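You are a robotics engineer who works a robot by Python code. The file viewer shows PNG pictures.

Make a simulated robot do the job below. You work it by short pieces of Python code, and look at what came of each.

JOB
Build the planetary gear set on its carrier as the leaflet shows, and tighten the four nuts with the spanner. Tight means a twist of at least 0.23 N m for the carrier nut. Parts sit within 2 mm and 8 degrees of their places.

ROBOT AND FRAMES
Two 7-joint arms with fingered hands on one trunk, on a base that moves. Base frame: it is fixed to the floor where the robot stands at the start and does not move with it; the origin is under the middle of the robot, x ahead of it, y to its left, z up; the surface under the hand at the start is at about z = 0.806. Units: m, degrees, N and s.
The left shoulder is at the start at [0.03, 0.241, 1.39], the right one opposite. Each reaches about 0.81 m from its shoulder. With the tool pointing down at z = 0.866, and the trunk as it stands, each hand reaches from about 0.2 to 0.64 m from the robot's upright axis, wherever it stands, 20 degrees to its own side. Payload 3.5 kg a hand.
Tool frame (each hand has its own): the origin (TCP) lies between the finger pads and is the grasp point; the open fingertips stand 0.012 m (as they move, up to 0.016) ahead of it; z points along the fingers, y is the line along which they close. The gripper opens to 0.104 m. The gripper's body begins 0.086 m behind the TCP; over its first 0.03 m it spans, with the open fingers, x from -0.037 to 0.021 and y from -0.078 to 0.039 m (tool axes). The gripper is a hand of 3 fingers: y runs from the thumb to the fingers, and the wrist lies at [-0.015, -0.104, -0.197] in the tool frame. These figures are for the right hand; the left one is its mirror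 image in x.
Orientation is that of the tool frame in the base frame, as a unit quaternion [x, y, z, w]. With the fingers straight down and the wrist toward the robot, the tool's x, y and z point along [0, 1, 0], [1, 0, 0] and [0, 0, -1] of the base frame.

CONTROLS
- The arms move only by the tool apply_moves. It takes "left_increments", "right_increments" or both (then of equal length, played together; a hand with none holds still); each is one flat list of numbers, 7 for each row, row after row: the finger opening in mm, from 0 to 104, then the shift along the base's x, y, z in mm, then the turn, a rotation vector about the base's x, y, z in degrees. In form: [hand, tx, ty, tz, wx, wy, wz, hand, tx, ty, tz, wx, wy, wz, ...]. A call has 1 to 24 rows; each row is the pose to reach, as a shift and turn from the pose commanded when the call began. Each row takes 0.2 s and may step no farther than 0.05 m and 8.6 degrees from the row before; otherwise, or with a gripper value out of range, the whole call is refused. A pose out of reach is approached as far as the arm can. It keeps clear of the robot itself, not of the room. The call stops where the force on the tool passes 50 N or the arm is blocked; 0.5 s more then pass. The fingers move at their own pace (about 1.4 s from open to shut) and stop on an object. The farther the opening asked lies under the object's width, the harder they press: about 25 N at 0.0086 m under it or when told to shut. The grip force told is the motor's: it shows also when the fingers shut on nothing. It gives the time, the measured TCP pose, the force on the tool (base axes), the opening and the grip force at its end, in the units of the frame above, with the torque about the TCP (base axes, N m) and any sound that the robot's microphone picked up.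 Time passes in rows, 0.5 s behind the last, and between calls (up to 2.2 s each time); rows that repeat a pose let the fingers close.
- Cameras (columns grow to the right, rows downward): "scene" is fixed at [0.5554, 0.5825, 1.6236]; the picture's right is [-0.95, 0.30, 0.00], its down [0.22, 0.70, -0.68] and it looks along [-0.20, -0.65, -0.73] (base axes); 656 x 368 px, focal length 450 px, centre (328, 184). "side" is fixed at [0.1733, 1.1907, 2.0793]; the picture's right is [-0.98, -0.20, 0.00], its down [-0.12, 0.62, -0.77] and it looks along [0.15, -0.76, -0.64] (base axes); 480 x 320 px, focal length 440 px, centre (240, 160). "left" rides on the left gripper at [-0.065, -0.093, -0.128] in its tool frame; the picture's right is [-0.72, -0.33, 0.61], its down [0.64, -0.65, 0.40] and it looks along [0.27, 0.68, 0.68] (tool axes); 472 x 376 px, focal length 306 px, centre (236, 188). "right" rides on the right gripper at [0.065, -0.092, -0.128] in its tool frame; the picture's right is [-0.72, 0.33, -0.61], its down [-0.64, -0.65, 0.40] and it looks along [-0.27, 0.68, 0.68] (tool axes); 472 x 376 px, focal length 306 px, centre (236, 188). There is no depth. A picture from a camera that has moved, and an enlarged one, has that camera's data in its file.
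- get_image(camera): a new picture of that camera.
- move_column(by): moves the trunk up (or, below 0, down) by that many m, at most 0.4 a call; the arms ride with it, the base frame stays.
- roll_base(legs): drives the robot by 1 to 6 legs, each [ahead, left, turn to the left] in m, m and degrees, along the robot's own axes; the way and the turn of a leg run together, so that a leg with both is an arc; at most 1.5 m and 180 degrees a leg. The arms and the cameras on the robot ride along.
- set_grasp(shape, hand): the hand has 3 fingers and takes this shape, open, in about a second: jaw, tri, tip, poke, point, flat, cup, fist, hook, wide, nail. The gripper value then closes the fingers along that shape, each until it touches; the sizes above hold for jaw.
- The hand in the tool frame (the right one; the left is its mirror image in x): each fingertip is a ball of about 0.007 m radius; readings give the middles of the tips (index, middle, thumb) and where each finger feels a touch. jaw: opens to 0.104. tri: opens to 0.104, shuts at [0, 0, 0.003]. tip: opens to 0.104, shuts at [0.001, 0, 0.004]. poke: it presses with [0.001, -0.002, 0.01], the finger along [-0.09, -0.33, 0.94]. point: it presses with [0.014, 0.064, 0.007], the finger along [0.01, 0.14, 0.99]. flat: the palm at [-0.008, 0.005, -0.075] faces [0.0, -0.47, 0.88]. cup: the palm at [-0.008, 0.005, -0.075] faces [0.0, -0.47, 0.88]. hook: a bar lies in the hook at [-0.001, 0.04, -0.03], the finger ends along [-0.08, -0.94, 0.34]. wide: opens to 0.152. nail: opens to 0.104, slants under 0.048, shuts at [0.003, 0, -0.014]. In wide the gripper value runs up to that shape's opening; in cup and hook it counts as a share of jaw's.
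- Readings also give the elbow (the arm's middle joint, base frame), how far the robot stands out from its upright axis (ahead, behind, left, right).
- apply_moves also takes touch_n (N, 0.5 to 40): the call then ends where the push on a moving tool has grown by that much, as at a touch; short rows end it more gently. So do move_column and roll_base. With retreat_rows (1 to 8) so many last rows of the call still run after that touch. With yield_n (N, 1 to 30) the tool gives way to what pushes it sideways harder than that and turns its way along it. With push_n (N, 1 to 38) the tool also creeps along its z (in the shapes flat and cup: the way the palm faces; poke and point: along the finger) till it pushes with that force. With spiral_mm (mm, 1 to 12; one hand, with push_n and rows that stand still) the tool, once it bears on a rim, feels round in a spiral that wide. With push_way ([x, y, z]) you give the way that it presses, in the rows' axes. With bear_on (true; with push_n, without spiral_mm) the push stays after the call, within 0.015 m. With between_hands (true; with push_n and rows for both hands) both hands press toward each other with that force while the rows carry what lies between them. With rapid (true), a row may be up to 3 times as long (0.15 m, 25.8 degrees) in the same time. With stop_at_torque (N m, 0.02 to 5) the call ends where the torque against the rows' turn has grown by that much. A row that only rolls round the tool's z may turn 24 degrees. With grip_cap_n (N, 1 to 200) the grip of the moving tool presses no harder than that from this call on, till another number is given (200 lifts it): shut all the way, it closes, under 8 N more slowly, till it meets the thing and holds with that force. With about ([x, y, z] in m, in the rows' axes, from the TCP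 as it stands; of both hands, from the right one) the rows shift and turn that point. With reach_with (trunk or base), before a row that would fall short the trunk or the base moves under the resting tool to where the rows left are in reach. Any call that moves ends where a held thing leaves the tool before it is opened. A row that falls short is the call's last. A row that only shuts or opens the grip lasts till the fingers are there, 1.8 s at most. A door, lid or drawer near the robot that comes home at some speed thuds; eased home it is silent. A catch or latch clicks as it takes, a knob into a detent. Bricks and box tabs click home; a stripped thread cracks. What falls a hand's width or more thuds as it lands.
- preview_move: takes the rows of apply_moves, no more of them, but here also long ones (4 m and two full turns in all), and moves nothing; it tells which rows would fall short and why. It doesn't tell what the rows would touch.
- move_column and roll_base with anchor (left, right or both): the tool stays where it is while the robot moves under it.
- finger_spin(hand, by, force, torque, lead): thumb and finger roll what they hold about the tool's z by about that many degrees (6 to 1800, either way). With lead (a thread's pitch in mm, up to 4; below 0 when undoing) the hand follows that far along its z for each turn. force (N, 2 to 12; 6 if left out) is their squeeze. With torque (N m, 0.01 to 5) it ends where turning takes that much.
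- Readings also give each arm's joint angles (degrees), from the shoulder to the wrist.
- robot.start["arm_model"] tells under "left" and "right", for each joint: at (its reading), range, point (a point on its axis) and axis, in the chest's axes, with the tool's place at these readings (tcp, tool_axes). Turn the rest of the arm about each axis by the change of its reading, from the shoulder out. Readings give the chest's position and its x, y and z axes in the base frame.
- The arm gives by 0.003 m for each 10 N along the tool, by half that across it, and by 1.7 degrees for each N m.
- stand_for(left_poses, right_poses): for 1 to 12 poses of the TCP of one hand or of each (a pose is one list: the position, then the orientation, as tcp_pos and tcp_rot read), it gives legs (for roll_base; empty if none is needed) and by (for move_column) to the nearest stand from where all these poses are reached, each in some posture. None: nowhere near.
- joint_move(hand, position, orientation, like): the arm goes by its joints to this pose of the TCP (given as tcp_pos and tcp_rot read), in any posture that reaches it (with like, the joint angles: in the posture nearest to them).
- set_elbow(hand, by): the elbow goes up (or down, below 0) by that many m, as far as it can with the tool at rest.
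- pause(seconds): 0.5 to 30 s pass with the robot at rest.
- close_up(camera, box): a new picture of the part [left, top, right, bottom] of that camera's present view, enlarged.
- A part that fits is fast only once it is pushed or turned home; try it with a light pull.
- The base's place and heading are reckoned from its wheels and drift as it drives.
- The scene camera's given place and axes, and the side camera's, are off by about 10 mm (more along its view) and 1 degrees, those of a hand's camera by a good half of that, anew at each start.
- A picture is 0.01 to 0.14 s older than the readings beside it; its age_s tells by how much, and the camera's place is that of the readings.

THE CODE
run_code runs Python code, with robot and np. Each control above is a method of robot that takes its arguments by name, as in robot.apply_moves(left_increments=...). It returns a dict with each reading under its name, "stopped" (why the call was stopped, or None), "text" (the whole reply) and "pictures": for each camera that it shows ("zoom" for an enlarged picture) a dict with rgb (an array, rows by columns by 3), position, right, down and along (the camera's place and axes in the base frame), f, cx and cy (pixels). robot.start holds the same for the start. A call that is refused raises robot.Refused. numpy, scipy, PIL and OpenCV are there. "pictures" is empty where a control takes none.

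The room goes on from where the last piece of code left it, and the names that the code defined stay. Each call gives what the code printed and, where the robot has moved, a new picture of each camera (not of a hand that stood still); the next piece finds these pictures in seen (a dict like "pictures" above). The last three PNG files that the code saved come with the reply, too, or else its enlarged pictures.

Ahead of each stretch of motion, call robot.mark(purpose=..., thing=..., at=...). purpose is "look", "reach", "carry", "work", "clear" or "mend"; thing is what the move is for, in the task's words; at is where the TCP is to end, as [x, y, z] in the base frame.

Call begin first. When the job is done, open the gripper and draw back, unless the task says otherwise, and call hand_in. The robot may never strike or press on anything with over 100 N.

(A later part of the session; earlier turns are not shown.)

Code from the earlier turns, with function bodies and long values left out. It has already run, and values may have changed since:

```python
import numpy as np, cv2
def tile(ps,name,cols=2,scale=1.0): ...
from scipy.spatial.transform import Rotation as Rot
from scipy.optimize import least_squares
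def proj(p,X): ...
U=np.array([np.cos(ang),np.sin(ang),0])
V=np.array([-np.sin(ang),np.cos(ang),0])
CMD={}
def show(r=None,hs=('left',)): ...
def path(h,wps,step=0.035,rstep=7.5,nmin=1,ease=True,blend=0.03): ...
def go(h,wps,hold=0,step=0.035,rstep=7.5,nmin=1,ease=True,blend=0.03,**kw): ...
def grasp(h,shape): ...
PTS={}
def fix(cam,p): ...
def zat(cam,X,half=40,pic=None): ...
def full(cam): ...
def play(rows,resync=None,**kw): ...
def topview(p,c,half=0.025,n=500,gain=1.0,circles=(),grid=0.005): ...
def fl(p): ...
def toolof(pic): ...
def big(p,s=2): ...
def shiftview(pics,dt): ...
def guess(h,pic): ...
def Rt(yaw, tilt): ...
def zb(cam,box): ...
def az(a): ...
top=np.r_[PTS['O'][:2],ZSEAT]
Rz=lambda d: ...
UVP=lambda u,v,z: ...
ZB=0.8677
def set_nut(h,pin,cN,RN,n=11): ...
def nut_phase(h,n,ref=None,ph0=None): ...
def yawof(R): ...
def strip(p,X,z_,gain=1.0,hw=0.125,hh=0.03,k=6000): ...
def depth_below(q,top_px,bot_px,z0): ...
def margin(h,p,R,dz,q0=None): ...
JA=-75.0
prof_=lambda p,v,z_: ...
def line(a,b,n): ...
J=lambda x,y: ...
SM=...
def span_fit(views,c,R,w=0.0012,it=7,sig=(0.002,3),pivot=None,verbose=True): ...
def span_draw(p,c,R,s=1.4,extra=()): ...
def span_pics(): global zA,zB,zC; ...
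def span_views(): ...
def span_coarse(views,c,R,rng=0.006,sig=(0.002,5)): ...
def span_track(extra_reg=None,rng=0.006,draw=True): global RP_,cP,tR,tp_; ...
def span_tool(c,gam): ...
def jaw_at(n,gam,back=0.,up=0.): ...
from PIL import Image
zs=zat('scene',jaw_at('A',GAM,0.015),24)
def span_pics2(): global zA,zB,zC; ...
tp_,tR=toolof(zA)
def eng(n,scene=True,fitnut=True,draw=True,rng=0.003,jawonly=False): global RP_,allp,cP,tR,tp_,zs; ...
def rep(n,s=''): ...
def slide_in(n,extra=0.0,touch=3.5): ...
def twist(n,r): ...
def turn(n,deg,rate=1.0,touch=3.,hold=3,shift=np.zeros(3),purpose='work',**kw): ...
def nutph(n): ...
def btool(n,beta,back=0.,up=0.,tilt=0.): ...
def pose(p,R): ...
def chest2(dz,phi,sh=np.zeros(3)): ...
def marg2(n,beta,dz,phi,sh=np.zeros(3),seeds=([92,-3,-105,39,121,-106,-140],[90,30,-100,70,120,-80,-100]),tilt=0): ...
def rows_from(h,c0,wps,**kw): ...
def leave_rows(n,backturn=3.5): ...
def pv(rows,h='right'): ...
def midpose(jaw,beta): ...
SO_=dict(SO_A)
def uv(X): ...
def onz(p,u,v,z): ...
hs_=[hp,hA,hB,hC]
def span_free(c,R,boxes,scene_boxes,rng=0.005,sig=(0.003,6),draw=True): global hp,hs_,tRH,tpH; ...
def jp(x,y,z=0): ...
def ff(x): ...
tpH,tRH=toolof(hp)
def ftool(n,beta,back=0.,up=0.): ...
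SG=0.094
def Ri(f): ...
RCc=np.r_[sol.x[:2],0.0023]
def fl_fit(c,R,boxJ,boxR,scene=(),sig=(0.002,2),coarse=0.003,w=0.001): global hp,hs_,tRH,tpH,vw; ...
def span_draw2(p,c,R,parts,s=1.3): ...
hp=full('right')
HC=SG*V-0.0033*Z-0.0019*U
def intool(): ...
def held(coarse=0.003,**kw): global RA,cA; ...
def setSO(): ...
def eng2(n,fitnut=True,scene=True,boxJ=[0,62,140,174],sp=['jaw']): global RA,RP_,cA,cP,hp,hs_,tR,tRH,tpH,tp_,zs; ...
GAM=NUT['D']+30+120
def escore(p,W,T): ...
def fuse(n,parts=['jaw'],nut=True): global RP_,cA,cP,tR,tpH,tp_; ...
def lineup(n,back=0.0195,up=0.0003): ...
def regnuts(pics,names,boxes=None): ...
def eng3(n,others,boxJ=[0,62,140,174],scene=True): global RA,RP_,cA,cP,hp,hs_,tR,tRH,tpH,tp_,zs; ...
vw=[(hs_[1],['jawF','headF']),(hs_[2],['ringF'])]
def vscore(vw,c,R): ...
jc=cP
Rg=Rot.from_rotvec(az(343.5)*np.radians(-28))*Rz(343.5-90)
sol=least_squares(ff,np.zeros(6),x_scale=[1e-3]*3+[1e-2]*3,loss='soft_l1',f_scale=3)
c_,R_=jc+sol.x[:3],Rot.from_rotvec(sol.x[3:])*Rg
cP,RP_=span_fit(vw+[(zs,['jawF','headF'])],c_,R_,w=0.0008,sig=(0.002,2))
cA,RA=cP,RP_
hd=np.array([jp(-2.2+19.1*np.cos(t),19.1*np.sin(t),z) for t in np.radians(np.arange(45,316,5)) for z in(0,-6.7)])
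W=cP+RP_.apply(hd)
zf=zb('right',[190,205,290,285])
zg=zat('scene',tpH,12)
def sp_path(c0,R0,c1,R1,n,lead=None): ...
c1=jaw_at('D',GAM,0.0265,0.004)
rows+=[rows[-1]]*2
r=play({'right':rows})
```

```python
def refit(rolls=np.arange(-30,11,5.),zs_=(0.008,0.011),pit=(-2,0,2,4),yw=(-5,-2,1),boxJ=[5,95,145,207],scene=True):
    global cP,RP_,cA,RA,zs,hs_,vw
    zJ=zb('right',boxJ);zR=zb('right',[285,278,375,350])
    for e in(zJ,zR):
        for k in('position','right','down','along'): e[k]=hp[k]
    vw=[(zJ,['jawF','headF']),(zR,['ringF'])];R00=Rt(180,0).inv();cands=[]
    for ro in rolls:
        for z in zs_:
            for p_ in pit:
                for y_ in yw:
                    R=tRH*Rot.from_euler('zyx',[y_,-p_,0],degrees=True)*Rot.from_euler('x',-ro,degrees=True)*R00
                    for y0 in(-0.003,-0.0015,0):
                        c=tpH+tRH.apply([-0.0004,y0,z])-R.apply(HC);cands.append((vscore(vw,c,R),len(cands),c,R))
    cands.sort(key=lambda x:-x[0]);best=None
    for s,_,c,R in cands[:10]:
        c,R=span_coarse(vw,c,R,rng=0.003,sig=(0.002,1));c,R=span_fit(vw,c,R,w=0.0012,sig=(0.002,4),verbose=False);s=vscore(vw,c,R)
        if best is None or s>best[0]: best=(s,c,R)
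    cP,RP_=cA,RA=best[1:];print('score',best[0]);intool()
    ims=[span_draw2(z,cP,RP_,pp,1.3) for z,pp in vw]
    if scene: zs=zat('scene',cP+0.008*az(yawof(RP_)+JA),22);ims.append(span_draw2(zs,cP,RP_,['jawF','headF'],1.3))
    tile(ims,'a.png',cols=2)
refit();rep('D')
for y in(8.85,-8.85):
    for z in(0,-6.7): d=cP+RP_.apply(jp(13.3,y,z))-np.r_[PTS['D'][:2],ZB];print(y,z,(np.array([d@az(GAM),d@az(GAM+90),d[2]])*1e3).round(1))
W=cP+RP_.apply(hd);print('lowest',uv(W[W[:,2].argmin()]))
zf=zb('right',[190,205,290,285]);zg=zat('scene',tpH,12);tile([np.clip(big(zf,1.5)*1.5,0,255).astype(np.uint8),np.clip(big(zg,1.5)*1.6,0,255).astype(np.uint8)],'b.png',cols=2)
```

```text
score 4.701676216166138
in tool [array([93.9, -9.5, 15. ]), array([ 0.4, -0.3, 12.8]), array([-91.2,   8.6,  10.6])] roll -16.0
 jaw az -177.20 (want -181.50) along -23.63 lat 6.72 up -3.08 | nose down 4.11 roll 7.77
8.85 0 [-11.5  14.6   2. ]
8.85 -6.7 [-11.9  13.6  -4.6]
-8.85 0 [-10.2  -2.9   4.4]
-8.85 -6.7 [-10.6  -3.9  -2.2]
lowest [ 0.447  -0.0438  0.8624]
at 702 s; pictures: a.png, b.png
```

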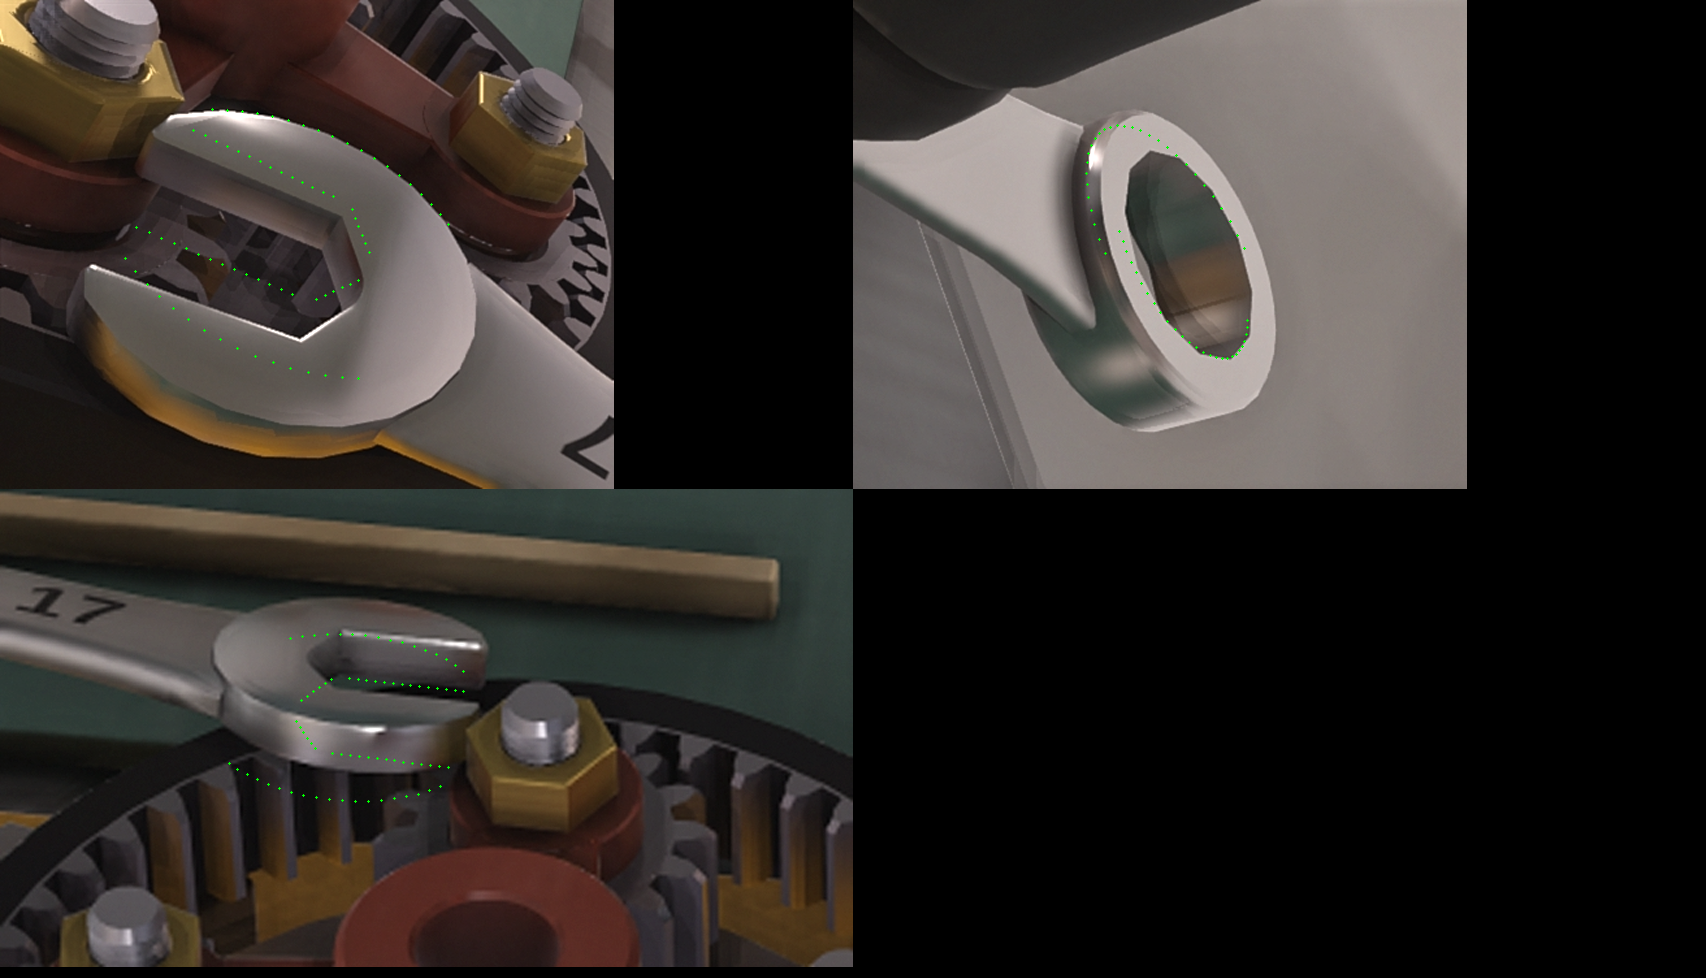

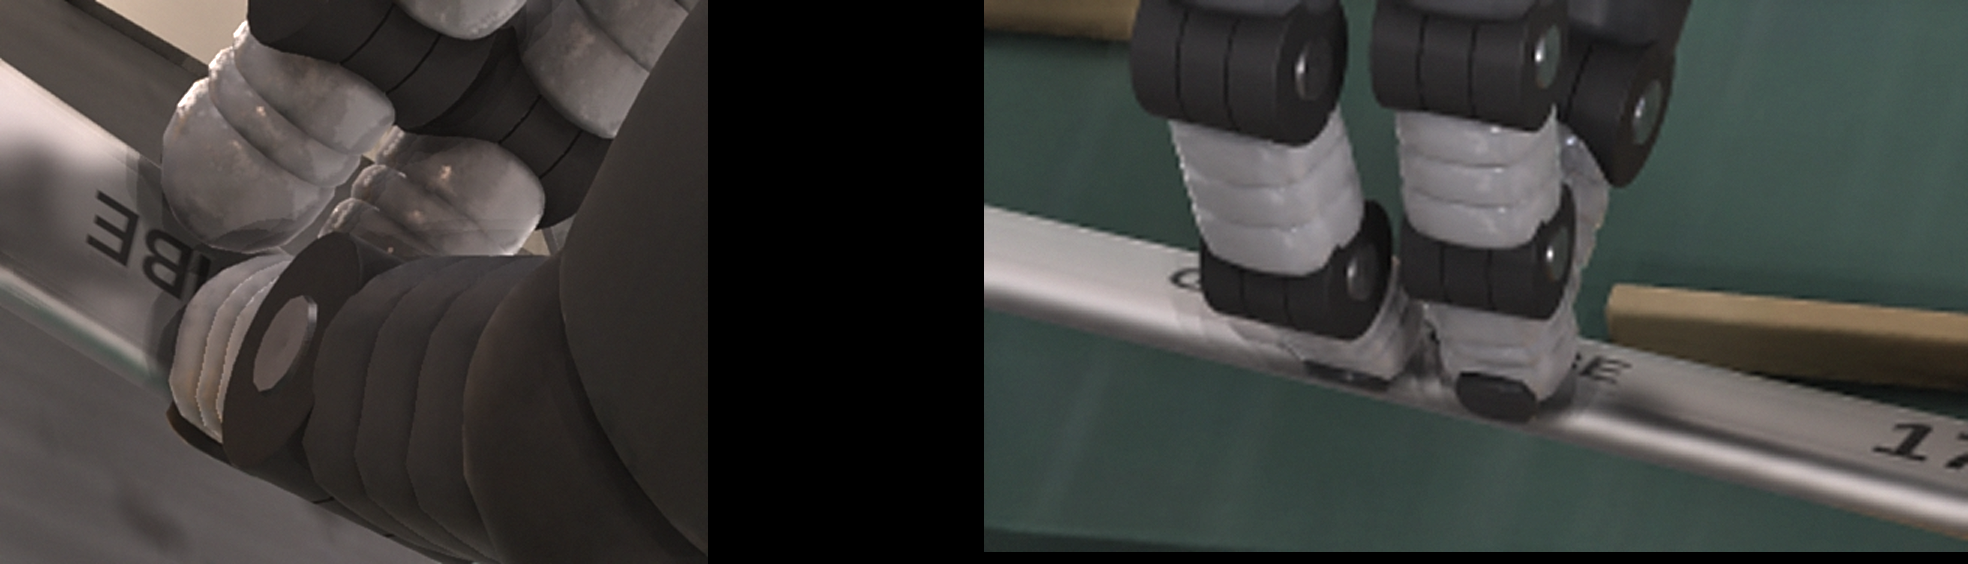

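```python
zJ,zR=vw[0][0],vw[1][0]
obs=[(zJ,jp(-5,-8.85),(341/1.3,215/1.3)),(zJ,jp(13.3,-8.85),(160/1.3,134/1.3)),(zJ,jp(-5,8.85),(301/1.3,340/1.3)),(zJ,jp(13.3,8.85),(92/1.3,266/1.3)),(zR,RCc,((1189-853)/1.3,254/1.3)),(zs,jp(-5,8.85),(342/1.3,(631-489)/1.3)),(zs,jp(13.3,8.85),(482/1.3,(645-489)/1.3)),(zs,jp(13.3,-8.85),(478/1.3,(704-489)/1.3))]
jc=cP;Rg=Rot.from_rotvec(az(343.5)*np.radians(20))*Rz(343.5-90)
sol=least_squares(ff,np.zeros(6),x_scale=[1e-3]*3+[1e-2]*3,loss='soft_l1',f_scale=3);print(sol.fun.round(1));c_,R_=jc+sol.x[:3],Rot.from_rotvec(sol.x[3:])*Rg
cP,RP_=span_fit(vw+[(zs,['jawF','headF'])],c_,R_,w=0.0008,sig=(0.002,2));cA,RA=cP,RP_;rep('D');intool()
tile([span_draw2(z,cP,RP_,pp,1.3) for z,pp in vw]+[span_draw2(zs,cP,RP_,['jawF','headF'],1.3)],'a.png',cols=2)
for y in(8.85,-8.85):
    for z in(0,-6.7): d=cP+RP_.apply(jp(13.3,y,z))-np.r_[PTS['D'][:2],ZB];print(y,z,(np.array([d@az(GAM),d@az(GAM+90),d[2]])*1e3).round(1))
W=cP+RP_.apply(hd);L=W[W[:,2].argmin()];print('lowest',uv(L),np.linalg.norm((L-top)[:2]))
```

```text
[ 1.4 -0.5 -2.6  2.1 -1.4 -0.5  1.4 -0.9 -0.1 -0.   0.3  0.1  0.3  0.8 -1.8 -1.3]
  inliers [(52, 68), (46, 55), (71, 74)]
 jaw az -173.98 (want -181.50) along -22.04 lat 16.66 up -0.98 | nose down 5.71 roll 15.71
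in tool [array([ 91.9, -15.7,   9.4]), array([-1.1, -2.3, 10.1]), array([-92.2,  10.7,  10.7])] roll -7.64
8.85 0 [-12.1  23.6   2.5]
8.85 -6.7 [-12.5  21.6  -3.9]
-8.85 0 [-9.7  6.7  7.3]
-8.85 -6.7 [-10.1   4.8   0.9]
lowest [ 0.451  -0.0523  0.8622] 0.07800084219247565
at 702 s; pictures: a.png
```

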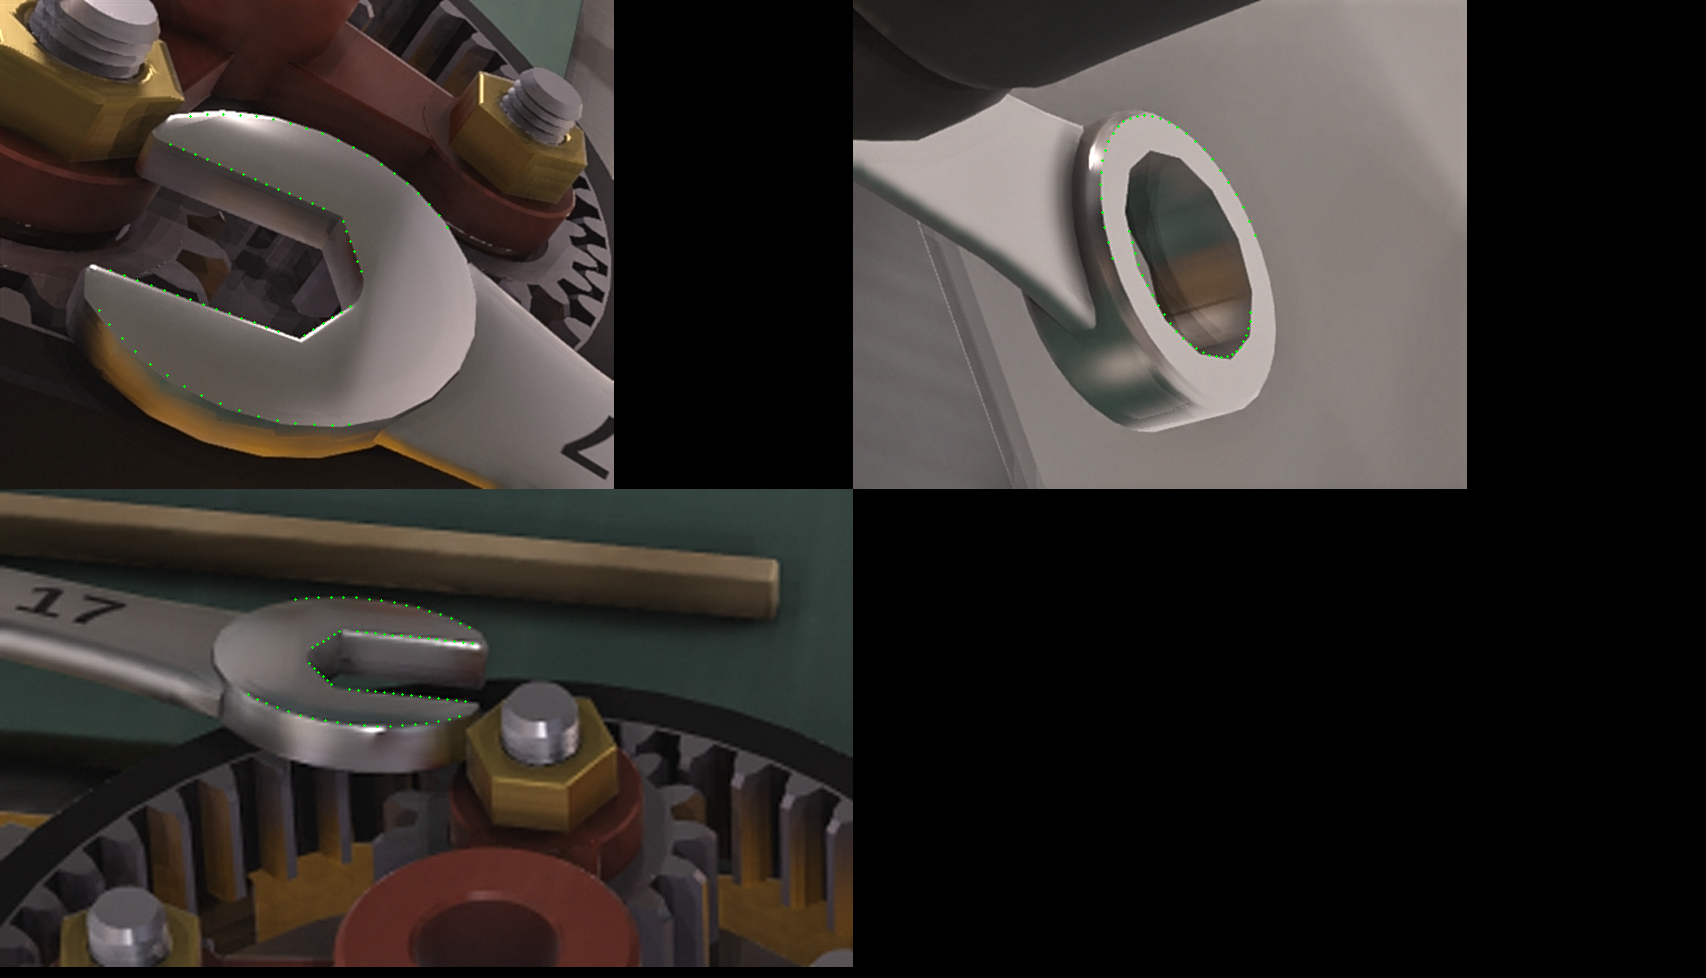

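```python
SO_.update(o=tR.inv().apply(cP-tp_),R=tR.inv()*RP_);CMD['right'].update(p=tp_.copy(),R=tR)
def body(be,pit=0): return Rot.from_rotvec(az(be-90)*np.radians(pit))*Rz(be-90)
def toolfor(c,Rb): R=Rb*SO_['R'].inv();return np.array(c)-R.apply(SO_['o']),R
Rend=body(301,1.4);rv=(Rend*RP_.inv()).as_rotvec()
w=[toolfor(c,Rot.from_rotvec(rv*f)*RP_)+(0,) for c,f in((UVP(0.456,-0.060,0.875),0.12),(UVP(0.452,-0.094,0.868),0.45),(UVP(0.437,-0.094,0.834),1),(UVP(0.437,-0.094,0.8215),1))]
rows=path('right',w,step=0.017,rstep=5.5,blend=0.012);print(len(rows),pv(rows))
print(np.array([uv(p+R.apply(SO_['o'])) for p,R,_ in rows]))
robot.mark(purpose='mend',thing='spanner back onto the sticks',at=fl(rows[-1][0]))
r=play({'right':rows});show(r,('right',))
z1=zb('scene',[225,85,335,147]);Image.fromarray(z1['rgb']).resize((1312,736),Image.LANCZOS).save('b.png')
```

```text
13 every row is in reach
right fingertips at the last pose, as now bent (base frame): [[0.372, -0.385, 0.828], [0.374, -0.402, 0.827], [0.359, -0.394, 0.826]]
[[ 0.4535 -0.0427  0.8742]
 [ 0.4551 -0.0545  0.8747]
 [ 0.4549 -0.0651  0.8741]
 [ 0.4534 -0.0744  0.8723]
 [ 0.4525 -0.0838  0.8703]
 [ 0.4511 -0.0916  0.8673]
 [ 0.448  -0.0929  0.8621]
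 [ 0.4446 -0.0923  0.8561]
 [ 0.4418 -0.0922  0.8498]
 [ 0.4395 -0.0926  0.8433]
 [ 0.4376 -0.0935  0.8355]
 [ 0.437  -0.094   0.8257]
 [ 0.437  -0.094   0.8215]]
t 703.4 stopped: stopped in row 8 (right hand): the held thing left the tool; the commanded pose is now the measured one
  right [ 0.4231 -0.3767  0.8743] tilt/yaw [ -4.86 -16.74  51.57] cmd-meas mm [0. 0. 0.] F [0.8, 0.4, 0.7] T [0.01, -0.01, 0.01] open 0.0 grip 7.6
   tips [[0.0093, 0.0041, 0.0034], [-0.0079, 0.0037, 0.004], [0.0001, -0.0072, 0.0026]] q [73.2, 53.2, -85.2, 102.9, 75.9, -24.1, -2.1]
   | right joints allow a turn about the tool's z of: [0.0, 0.0]
   | stopped in row 8 (right hand): the held thing left the tool; the commanded pose is now the measured one
at 704 s; pictures: scene, right, side, b.png
```

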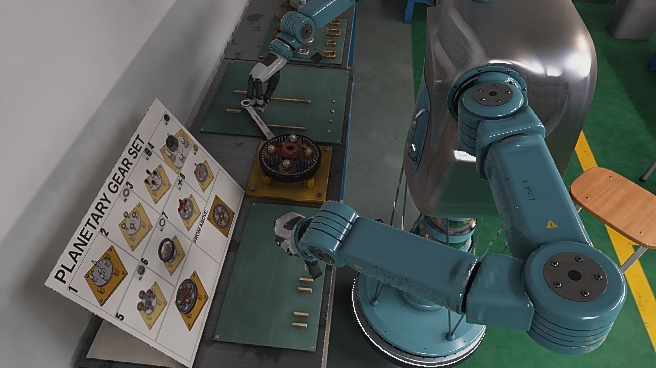

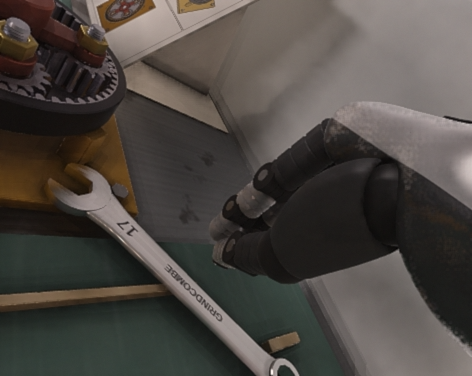

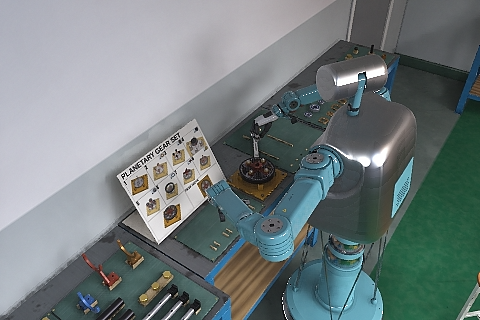

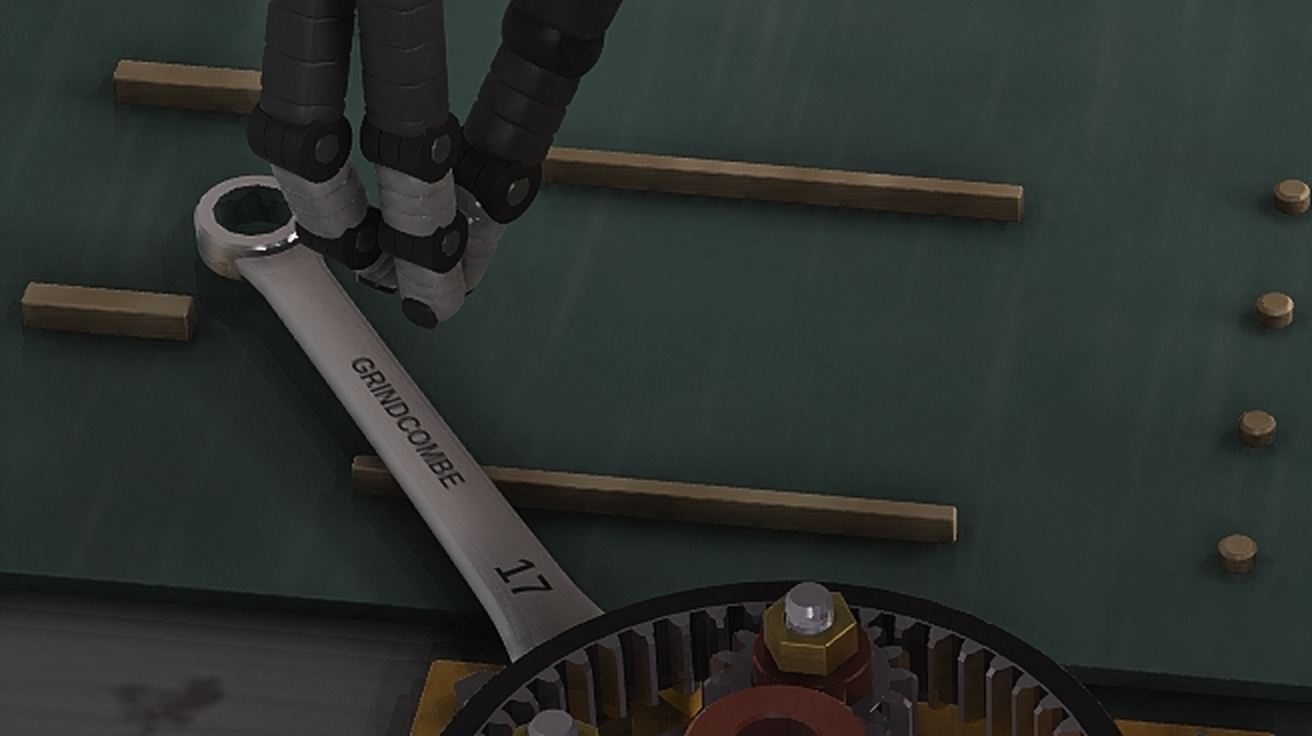

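```python
hp=full('right');shiftview([hp],guess('right',hp)-toolof(hp)[0]);tpH,tRH=toolof(hp)
zJ=zb('right',[35,150,135,230]);zR=zb('right',[240,312,320,376]);zsr=zb('scene',[232,93,262,110])
for e in(zJ,zR):
    for k in('position','right','down','along'): e[k]=hp[k]
ringc=onz(zsr,*proj(fix('scene',zsr),onz(z1,253/2,212/2,0.824))[0],0.824);jc_=onz(hp,80,185,0.818);d=ringc-jc_;be=np.degrees(np.arctan2(d@V,d@U))%360;print(be,np.linalg.norm(d),uv(ringc),uv(jc_))
best=None;vw=[(zJ,['jawF','headF']),(zR,['ringF']),(zsr,['ring'])]
for pit in(-2,0,2,4):
    Rg=body(be,pit);cg=(ringc+jc_)/2-Rg.apply(RCc/2)
    c,R=span_coarse(vw,cg,Rg,rng=0.005,sig=(0.004,1.));c,R=span_fit(vw,c,R,w=0.0012,sig=(0.002,2),verbose=False);s=vscore(vw,c,R)
    if best is None or s>best[0]: best=(s,c,R)
cA,RA=best[1:];print(best[0],yawof(RA)+90,[uv(cA+RA.apply(HC+(s-SG)*V)) for s in(0,0.08,0.09,0.1,0.186)],np.degrees(np.arcsin(RA.apply(U)[2])))
tile([span_draw2(z,cA,RA,pp,1.2) for z,pp in vw],'a.png',cols=2)
zz=zb('scene',[195,70,355,160]);Image.fromarray(topview(zz,UVP(0.55,-0.17,0.814),half=0.15,n=900,gain=1.5,grid=0.01)).save('b.png')
Image.fromarray(np.clip(big(zat('scene',top,36),2)*1.4,0,255).astype(np.uint8)).save('c.png')
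```

```text
307.8754393770373 0.18550752426591066 [ 0.5935 -0.2075  0.824 ] [ 0.4796 -0.0611  0.818 ]
7.219926903691777 -52.01301836564562 [array([ 0.4801, -0.0594,  0.815 ]), array([ 0.5293, -0.1225,  0.817 ]), array([ 0.5355, -0.1304,  0.8173]), array([ 0.5416, -0.1382,  0.8176]), array([ 0.5945, -0.206 ,  0.8198])] -0.5064460168016093
at 704 s; pictures: a.png, b.png, c.png
```

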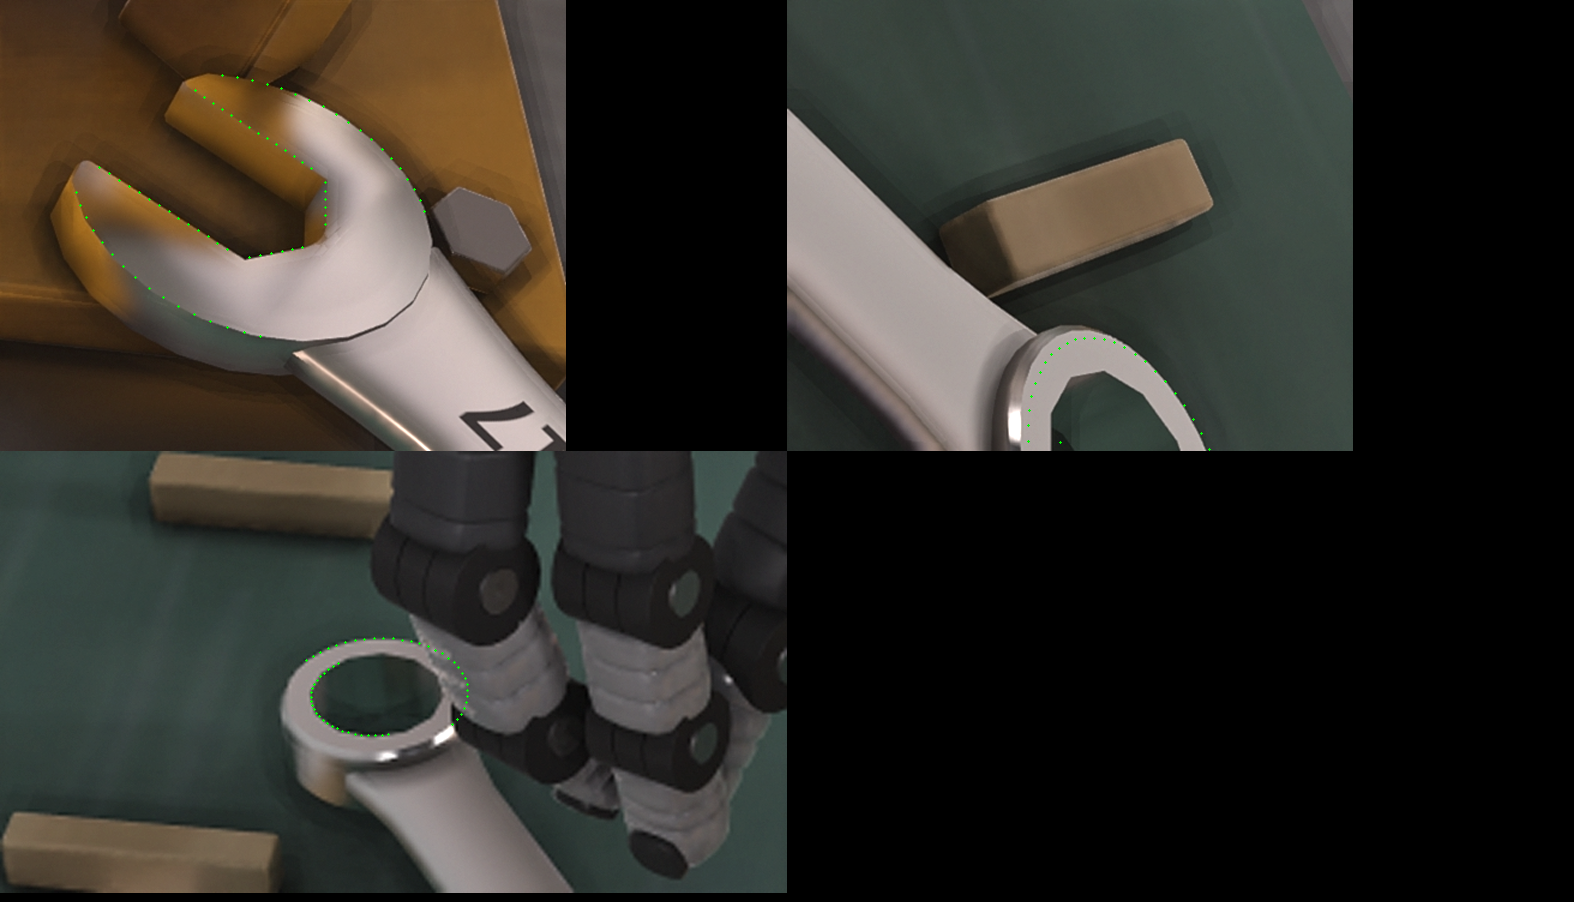

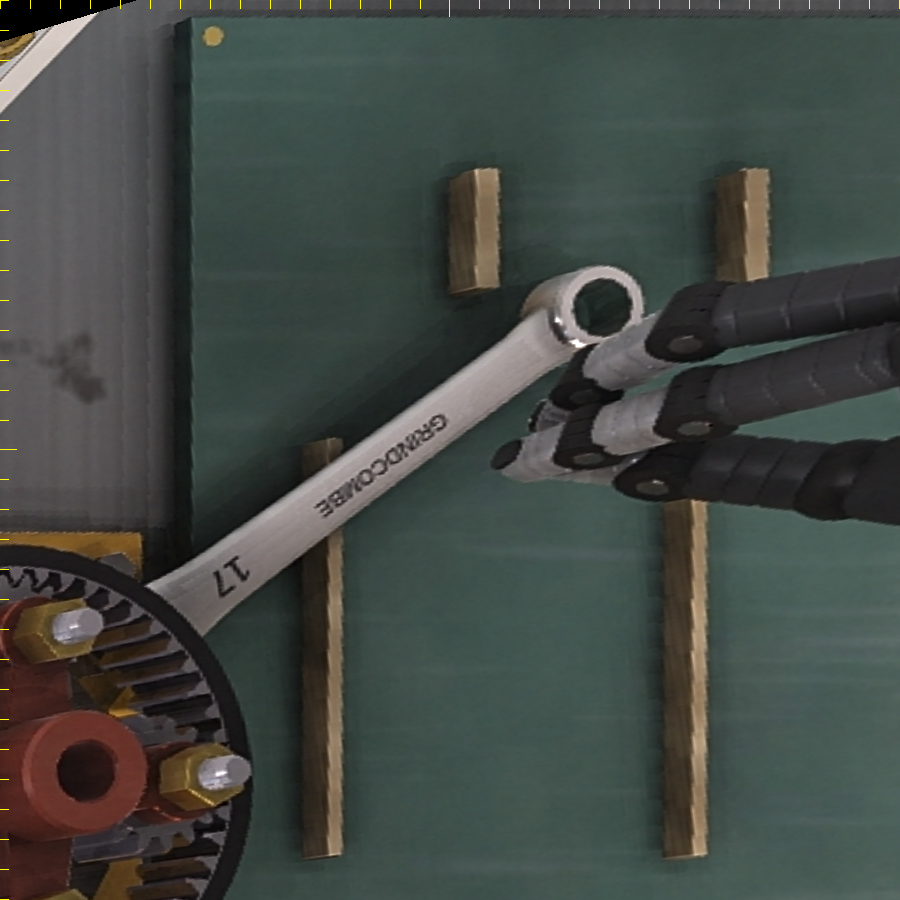

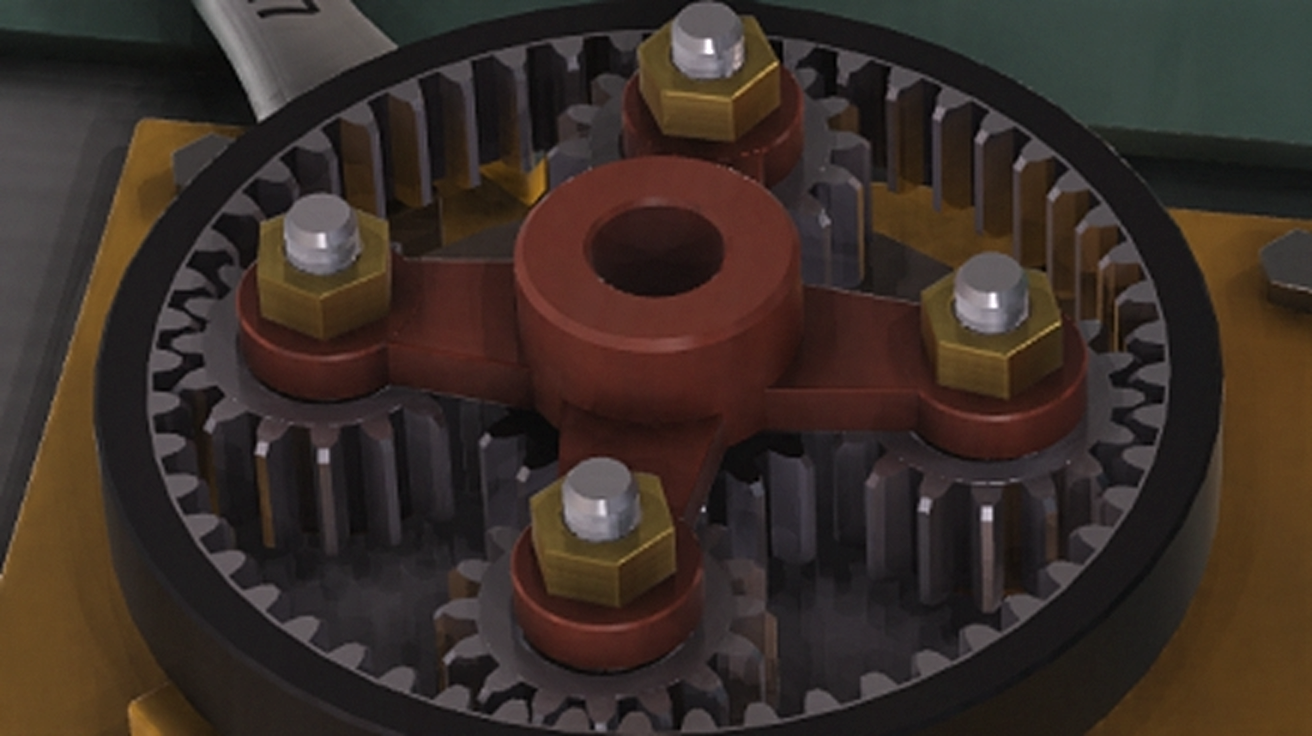

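```python
NZ=-0.0127
def nail_pose(c,R,s,flip=True,up=0.):
    X=c+R.apply(HC+(s-SG)*V);Rn=Rt(yawof(R)+(180 if flip else 0),2.);return X-Rn.apply([0.0026,-0.0008,NZ])+[0,0,up],Rn
def intool2(s):
    a=[(tRH.inv().apply(cA+RA.apply(HC+(k-SG)*V)-tpH)*1e3).round(1) for k in(0,s,0.186)]
    print('in tool',a,'roll',round(np.degrees(np.arcsin(tRH.inv().apply(RA.apply(U))[2])),2));return a[1]
pN,RN=nail_pose(cA,RA,0.126)
robot.mark(purpose='mend',thing='dropped spanner',at=fl(pN))
grasp('right','nail');CMD['right'].update(p=tpH.copy(),R=tRH)
w=[(pN+[0,0,0.04],RN,34),(pN+[0,0,0.012],RN,29)];rows=path('right',w,step=0.014,blend=0.01);print(pv(rows+[(pN,RN,29)]))
r=play({'right':rows+[rows[-1]]},grip_cap_n=200);show(r,('right',))
```

```text
every row is in reach
right fingertips at the last pose, as now bent (base frame): [[0.493, -0.398, 0.805], [0.434, -0.423, 0.852], [0.383, -0.427, 0.802]]
t 707.2 stopped: None
  right [ 0.4389 -0.4124  0.8176] tilt/yaw [-0.78 -2.08 38.29] cmd-meas mm [-0.8  0.6 -0. ] F [-0.5, -0.2, 0.4] T [0.01, 0.0, 0.02] open 0.0281 grip 0.0
   tips [[0.002, 0.0193, -0.0144], [-0.0098, -0.0042, -0.0481], [0.0022, -0.0219, -0.0153]] q [73.1, 44.1, -85.8, 92.4, 59.9, -39.3, 17.6]
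   | right joints allow a turn about the tool's z of: [160.0, -90.0]
at 707 s; pictures: scene, right, side
```

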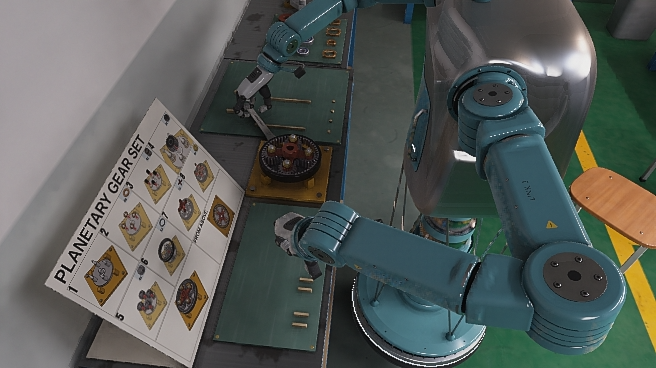

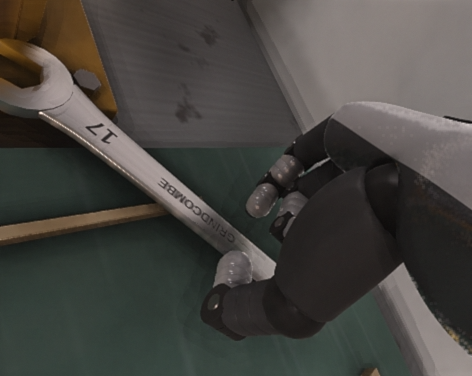

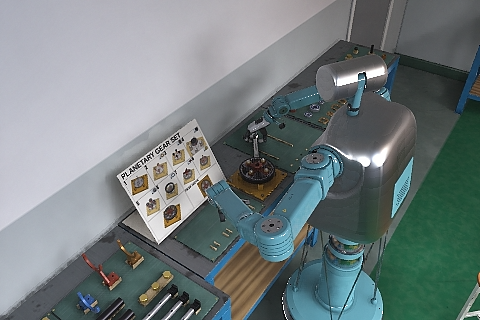

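```python
hp=full('right');shiftview([hp],guess('right',hp)-toolof(hp)[0]);tpH,tRH=toolof(hp)
zJ=zb('right',[0,30,110,118])
for k in('position','right','down','along'): zJ[k]=hp[k]
c_,R_=span_coarse([(zJ,['jawF','headF'])],cA,RA,rng=0.003,sig=(0.002,0.1));print('jaw seen off by',(tRH.inv().apply(c_-cA)*1e3).round(1));intool2(0.126);print(tpH)
CMD['right'].update(p=tpH.copy(),R=tRH);pN[2]=0.8050
r=go('right',[(pN,RN,27)],step=0.005,hold=1);show(r,('right',))
r=play({'right':[(pN,RN,0)]*2},grip_cap_n=12);show(r,('right',))
zf=zb('right',[190,180,310,276]);zg=zat('scene',pN+[0,0,0.015],14);tile([np.clip(big(zf,1.5)*1.5,0,255).astype(np.uint8),np.clip(big(zg,1.5)*1.6,0,255).astype(np.uint8)],'b.png',cols=2)
```

```text
jaw seen off by [-0.4  0.7 -0.3]
in tool [array([129.1,  -1.8,   3.2]), array([ 3.2, -2.4, -0.3]), array([-56.8,  -2.7,  -2. ])] roll -1.72
[ 0.4393 -0.412   0.818 ]
t 708.5 stopped: None
  right [ 0.4379 -0.412   0.8058] tilt/yaw [-0.69 -1.95 37.65] cmd-meas mm [ 0.2  0.2 -0.8] F [0.5, 0.4, -0.7] T [0.01, 0.01, 0.01] open 0.028 grip 0.1
   tips [[0.0024, 0.0208, -0.014], [-0.009, -0.0041, -0.0479], [0.0022, -0.0219, -0.0153]] q [71.5, 43.7, -85.8, 91.6, 58.0, -38.3, 18.7]
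   | right joints allow a turn about the tool's z of: [160.0, -80.0]
t 710.2 stopped: None
  right [ 0.4381 -0.4118  0.806 ] tilt/yaw [-0.8  -1.98 37.72] cmd-meas mm [-0.  0. -1.] F [0.1, -0.2, 0.6] T [0.03, 0.01, 0.0] open 0.0111 grip 12.0
   tips [[0.0029, 0.0114, -0.0129], [-0.0092, -0.0042, -0.0542], [0.0026, -0.0138, -0.0149]] q [71.5, 43.7, -85.8, 91.6, 58.0, -38.3, 18.7]
   | left_mean force: [0.14, 0.05, 0.05]
   | right_mean force: [-0.05, -0.16, 0.12]
   | right_touch: [[0.003, 0.0079, -0.0143], -, [0.0024, -0.0085, -0.0141]]
   | right joints allow a turn about the tool's z of: [160.0, -80.0]
at 710 s; pictures: scene, right, side, b.png
```

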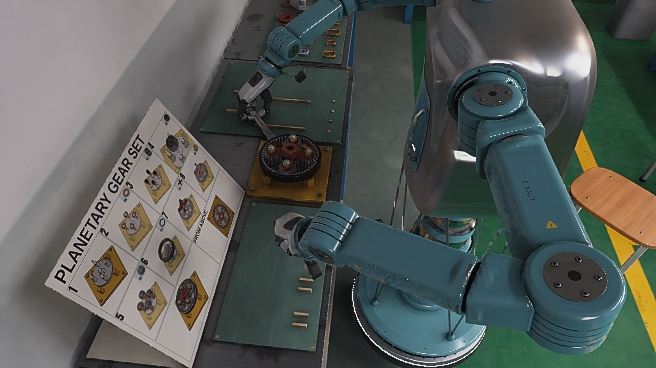

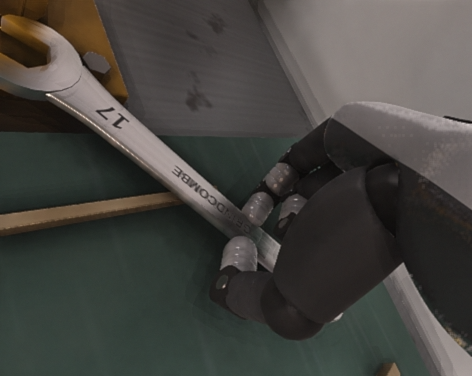

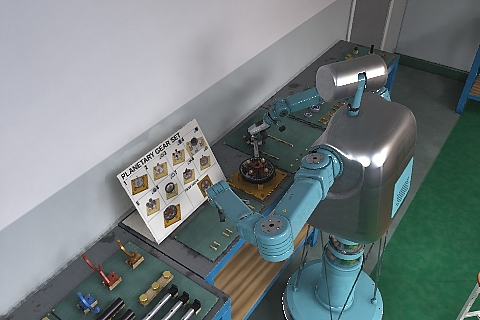

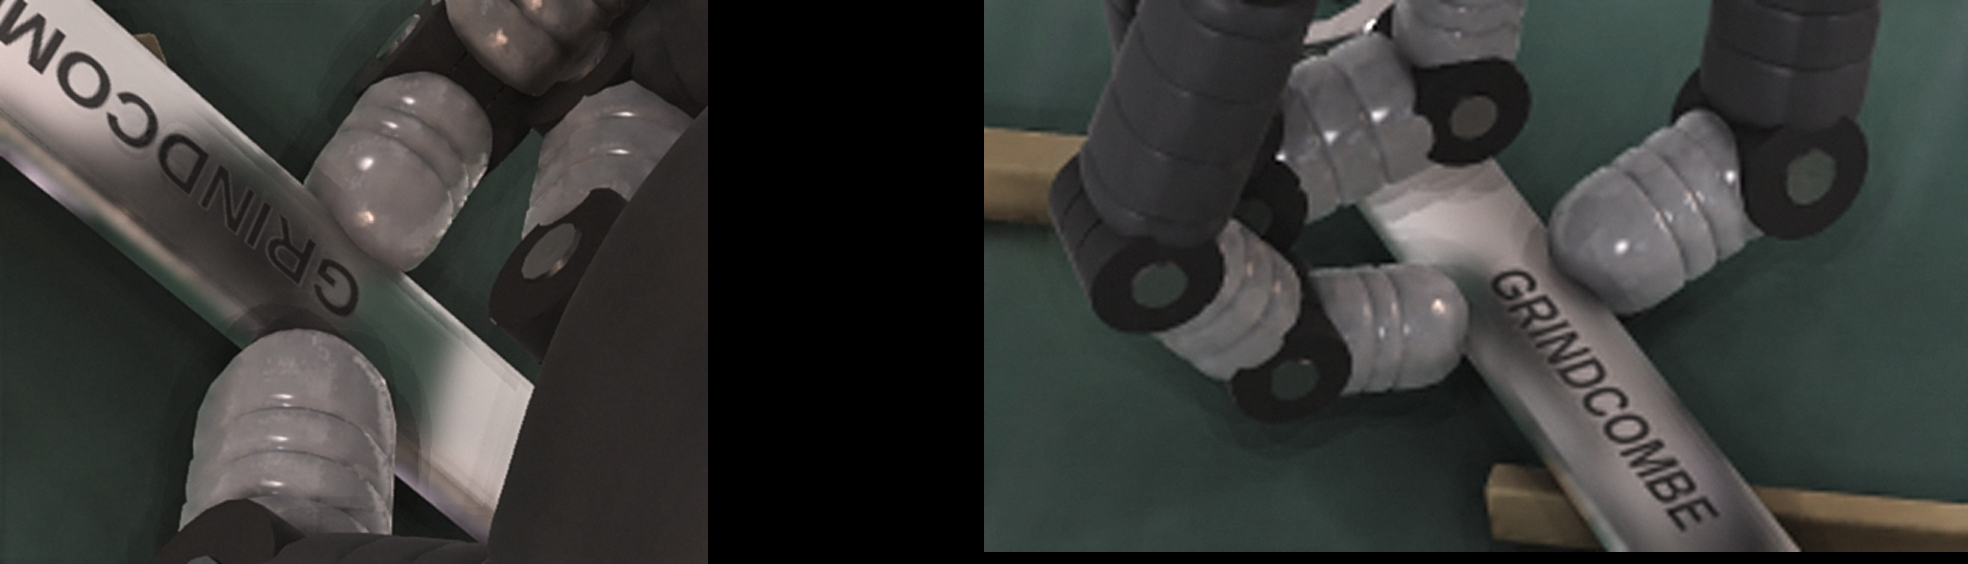

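```python
p0=CMD['right']['p'].copy();X0=cA+RA.apply(HC+(0.126-SG)*V)
X1=UVP(0.476,-0.088,0)+0.126*az(290);Q=Rz(290-308);d=X1-X0;d[2]=0
w=[(p0+[0,0,0.004],RN,0),(p0+d*0.3+[0,0,0.005],Rz(-4)*RN,0),(p0+d+[0,0,0.005],Q*RN,0)]
robot.mark(purpose='mend',thing='spanner onto the sticks',at=fl(p0+d))
r=go('right',w,step=0.007,rstep=3,blend=0.003,hold=2);show(r,('right',))
z1=zb('scene',[225,85,335,147]);Image.fromarray(z1['rgb']).resize((1312,736),Image.LANCZOS).save('b.png')
```

```text
t 713.1 stopped: None
  right [ 0.3866 -0.436   0.8153] tilt/yaw [-0.76 -2.31 20.11] cmd-meas mm [-3.1 -3.7 -5.3] F [10.1, 5.9, 5.9] T [-0.04, 0.09, 0.09] open 0.0088 grip 12.0
   tips [[0.0042, 0.0103, -0.0139], [-0.0094, -0.0037, -0.0592], [0.0039, -0.0062, -0.0198]] q [64.1, 53.1, -79.5, 107.4, 37.2, -49.2, 47.3]
   | left_mean force: [-0.03, -0.36, -0.11]
   | right_mean force: [9.62, 5.36, 3.7]
   | right_touch: [[0.0021, 0.0062, -0.0098], -, [0.0098, -0.0002, -0.0136]]
   | right joints allow a turn about the tool's z of: [150.0, -180.0]
at 713 s; pictures: scene, right, side, b.png
```

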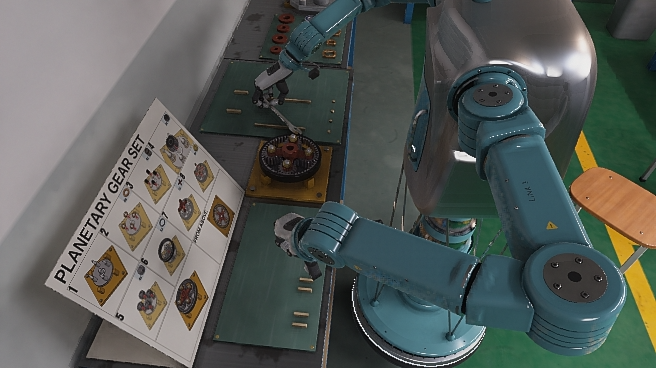

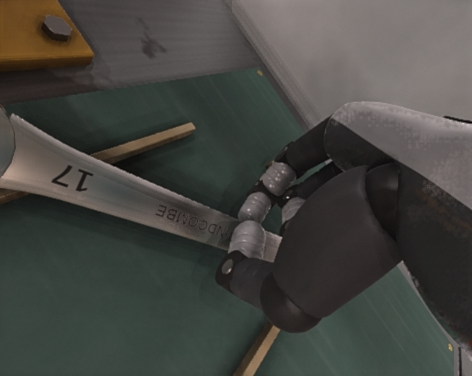

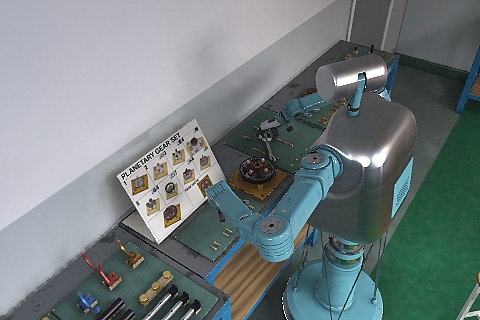

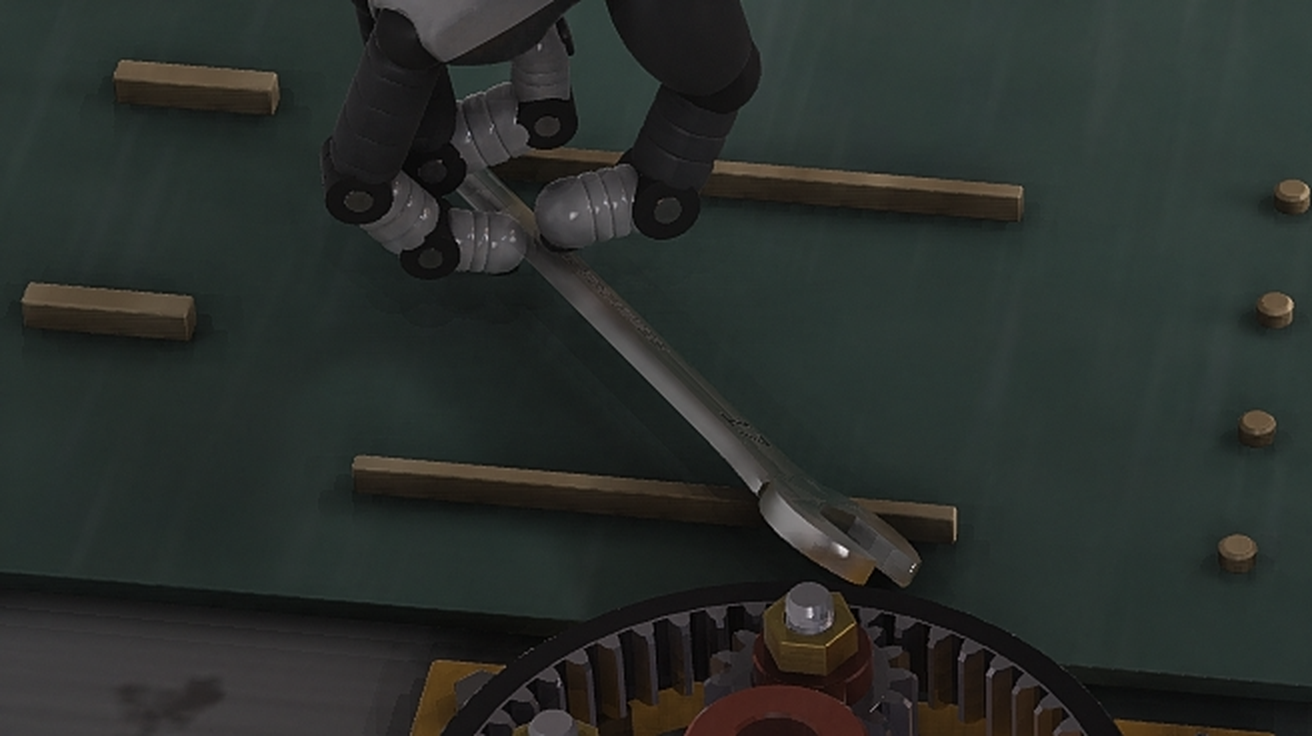

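```python
hp=full('right');shiftview([hp],guess('right',hp)-toolof(hp)[0]);tpH,tRH=toolof(hp);print(uv(tpH))
za=zb('scene',[252,88,292,110]);zb_=zb('scene',[280,118,310,137]);zc=zb('side',[250,118,300,151]);zd=zb('right',[190,170,330,282])
tile([np.clip(big(z,1.4)*1.5,0,255).astype(np.uint8) for z in(za,zb_)],'a.png',cols=2)
tile([np.clip(big(z,1.6)*1.3,0,255).astype(np.uint8) for z in(zc,zd)],'b.png',cols=2)
```

```text
[ 0.523  -0.2035  0.8154]
at 713 s; pictures: a.png, b.png
```

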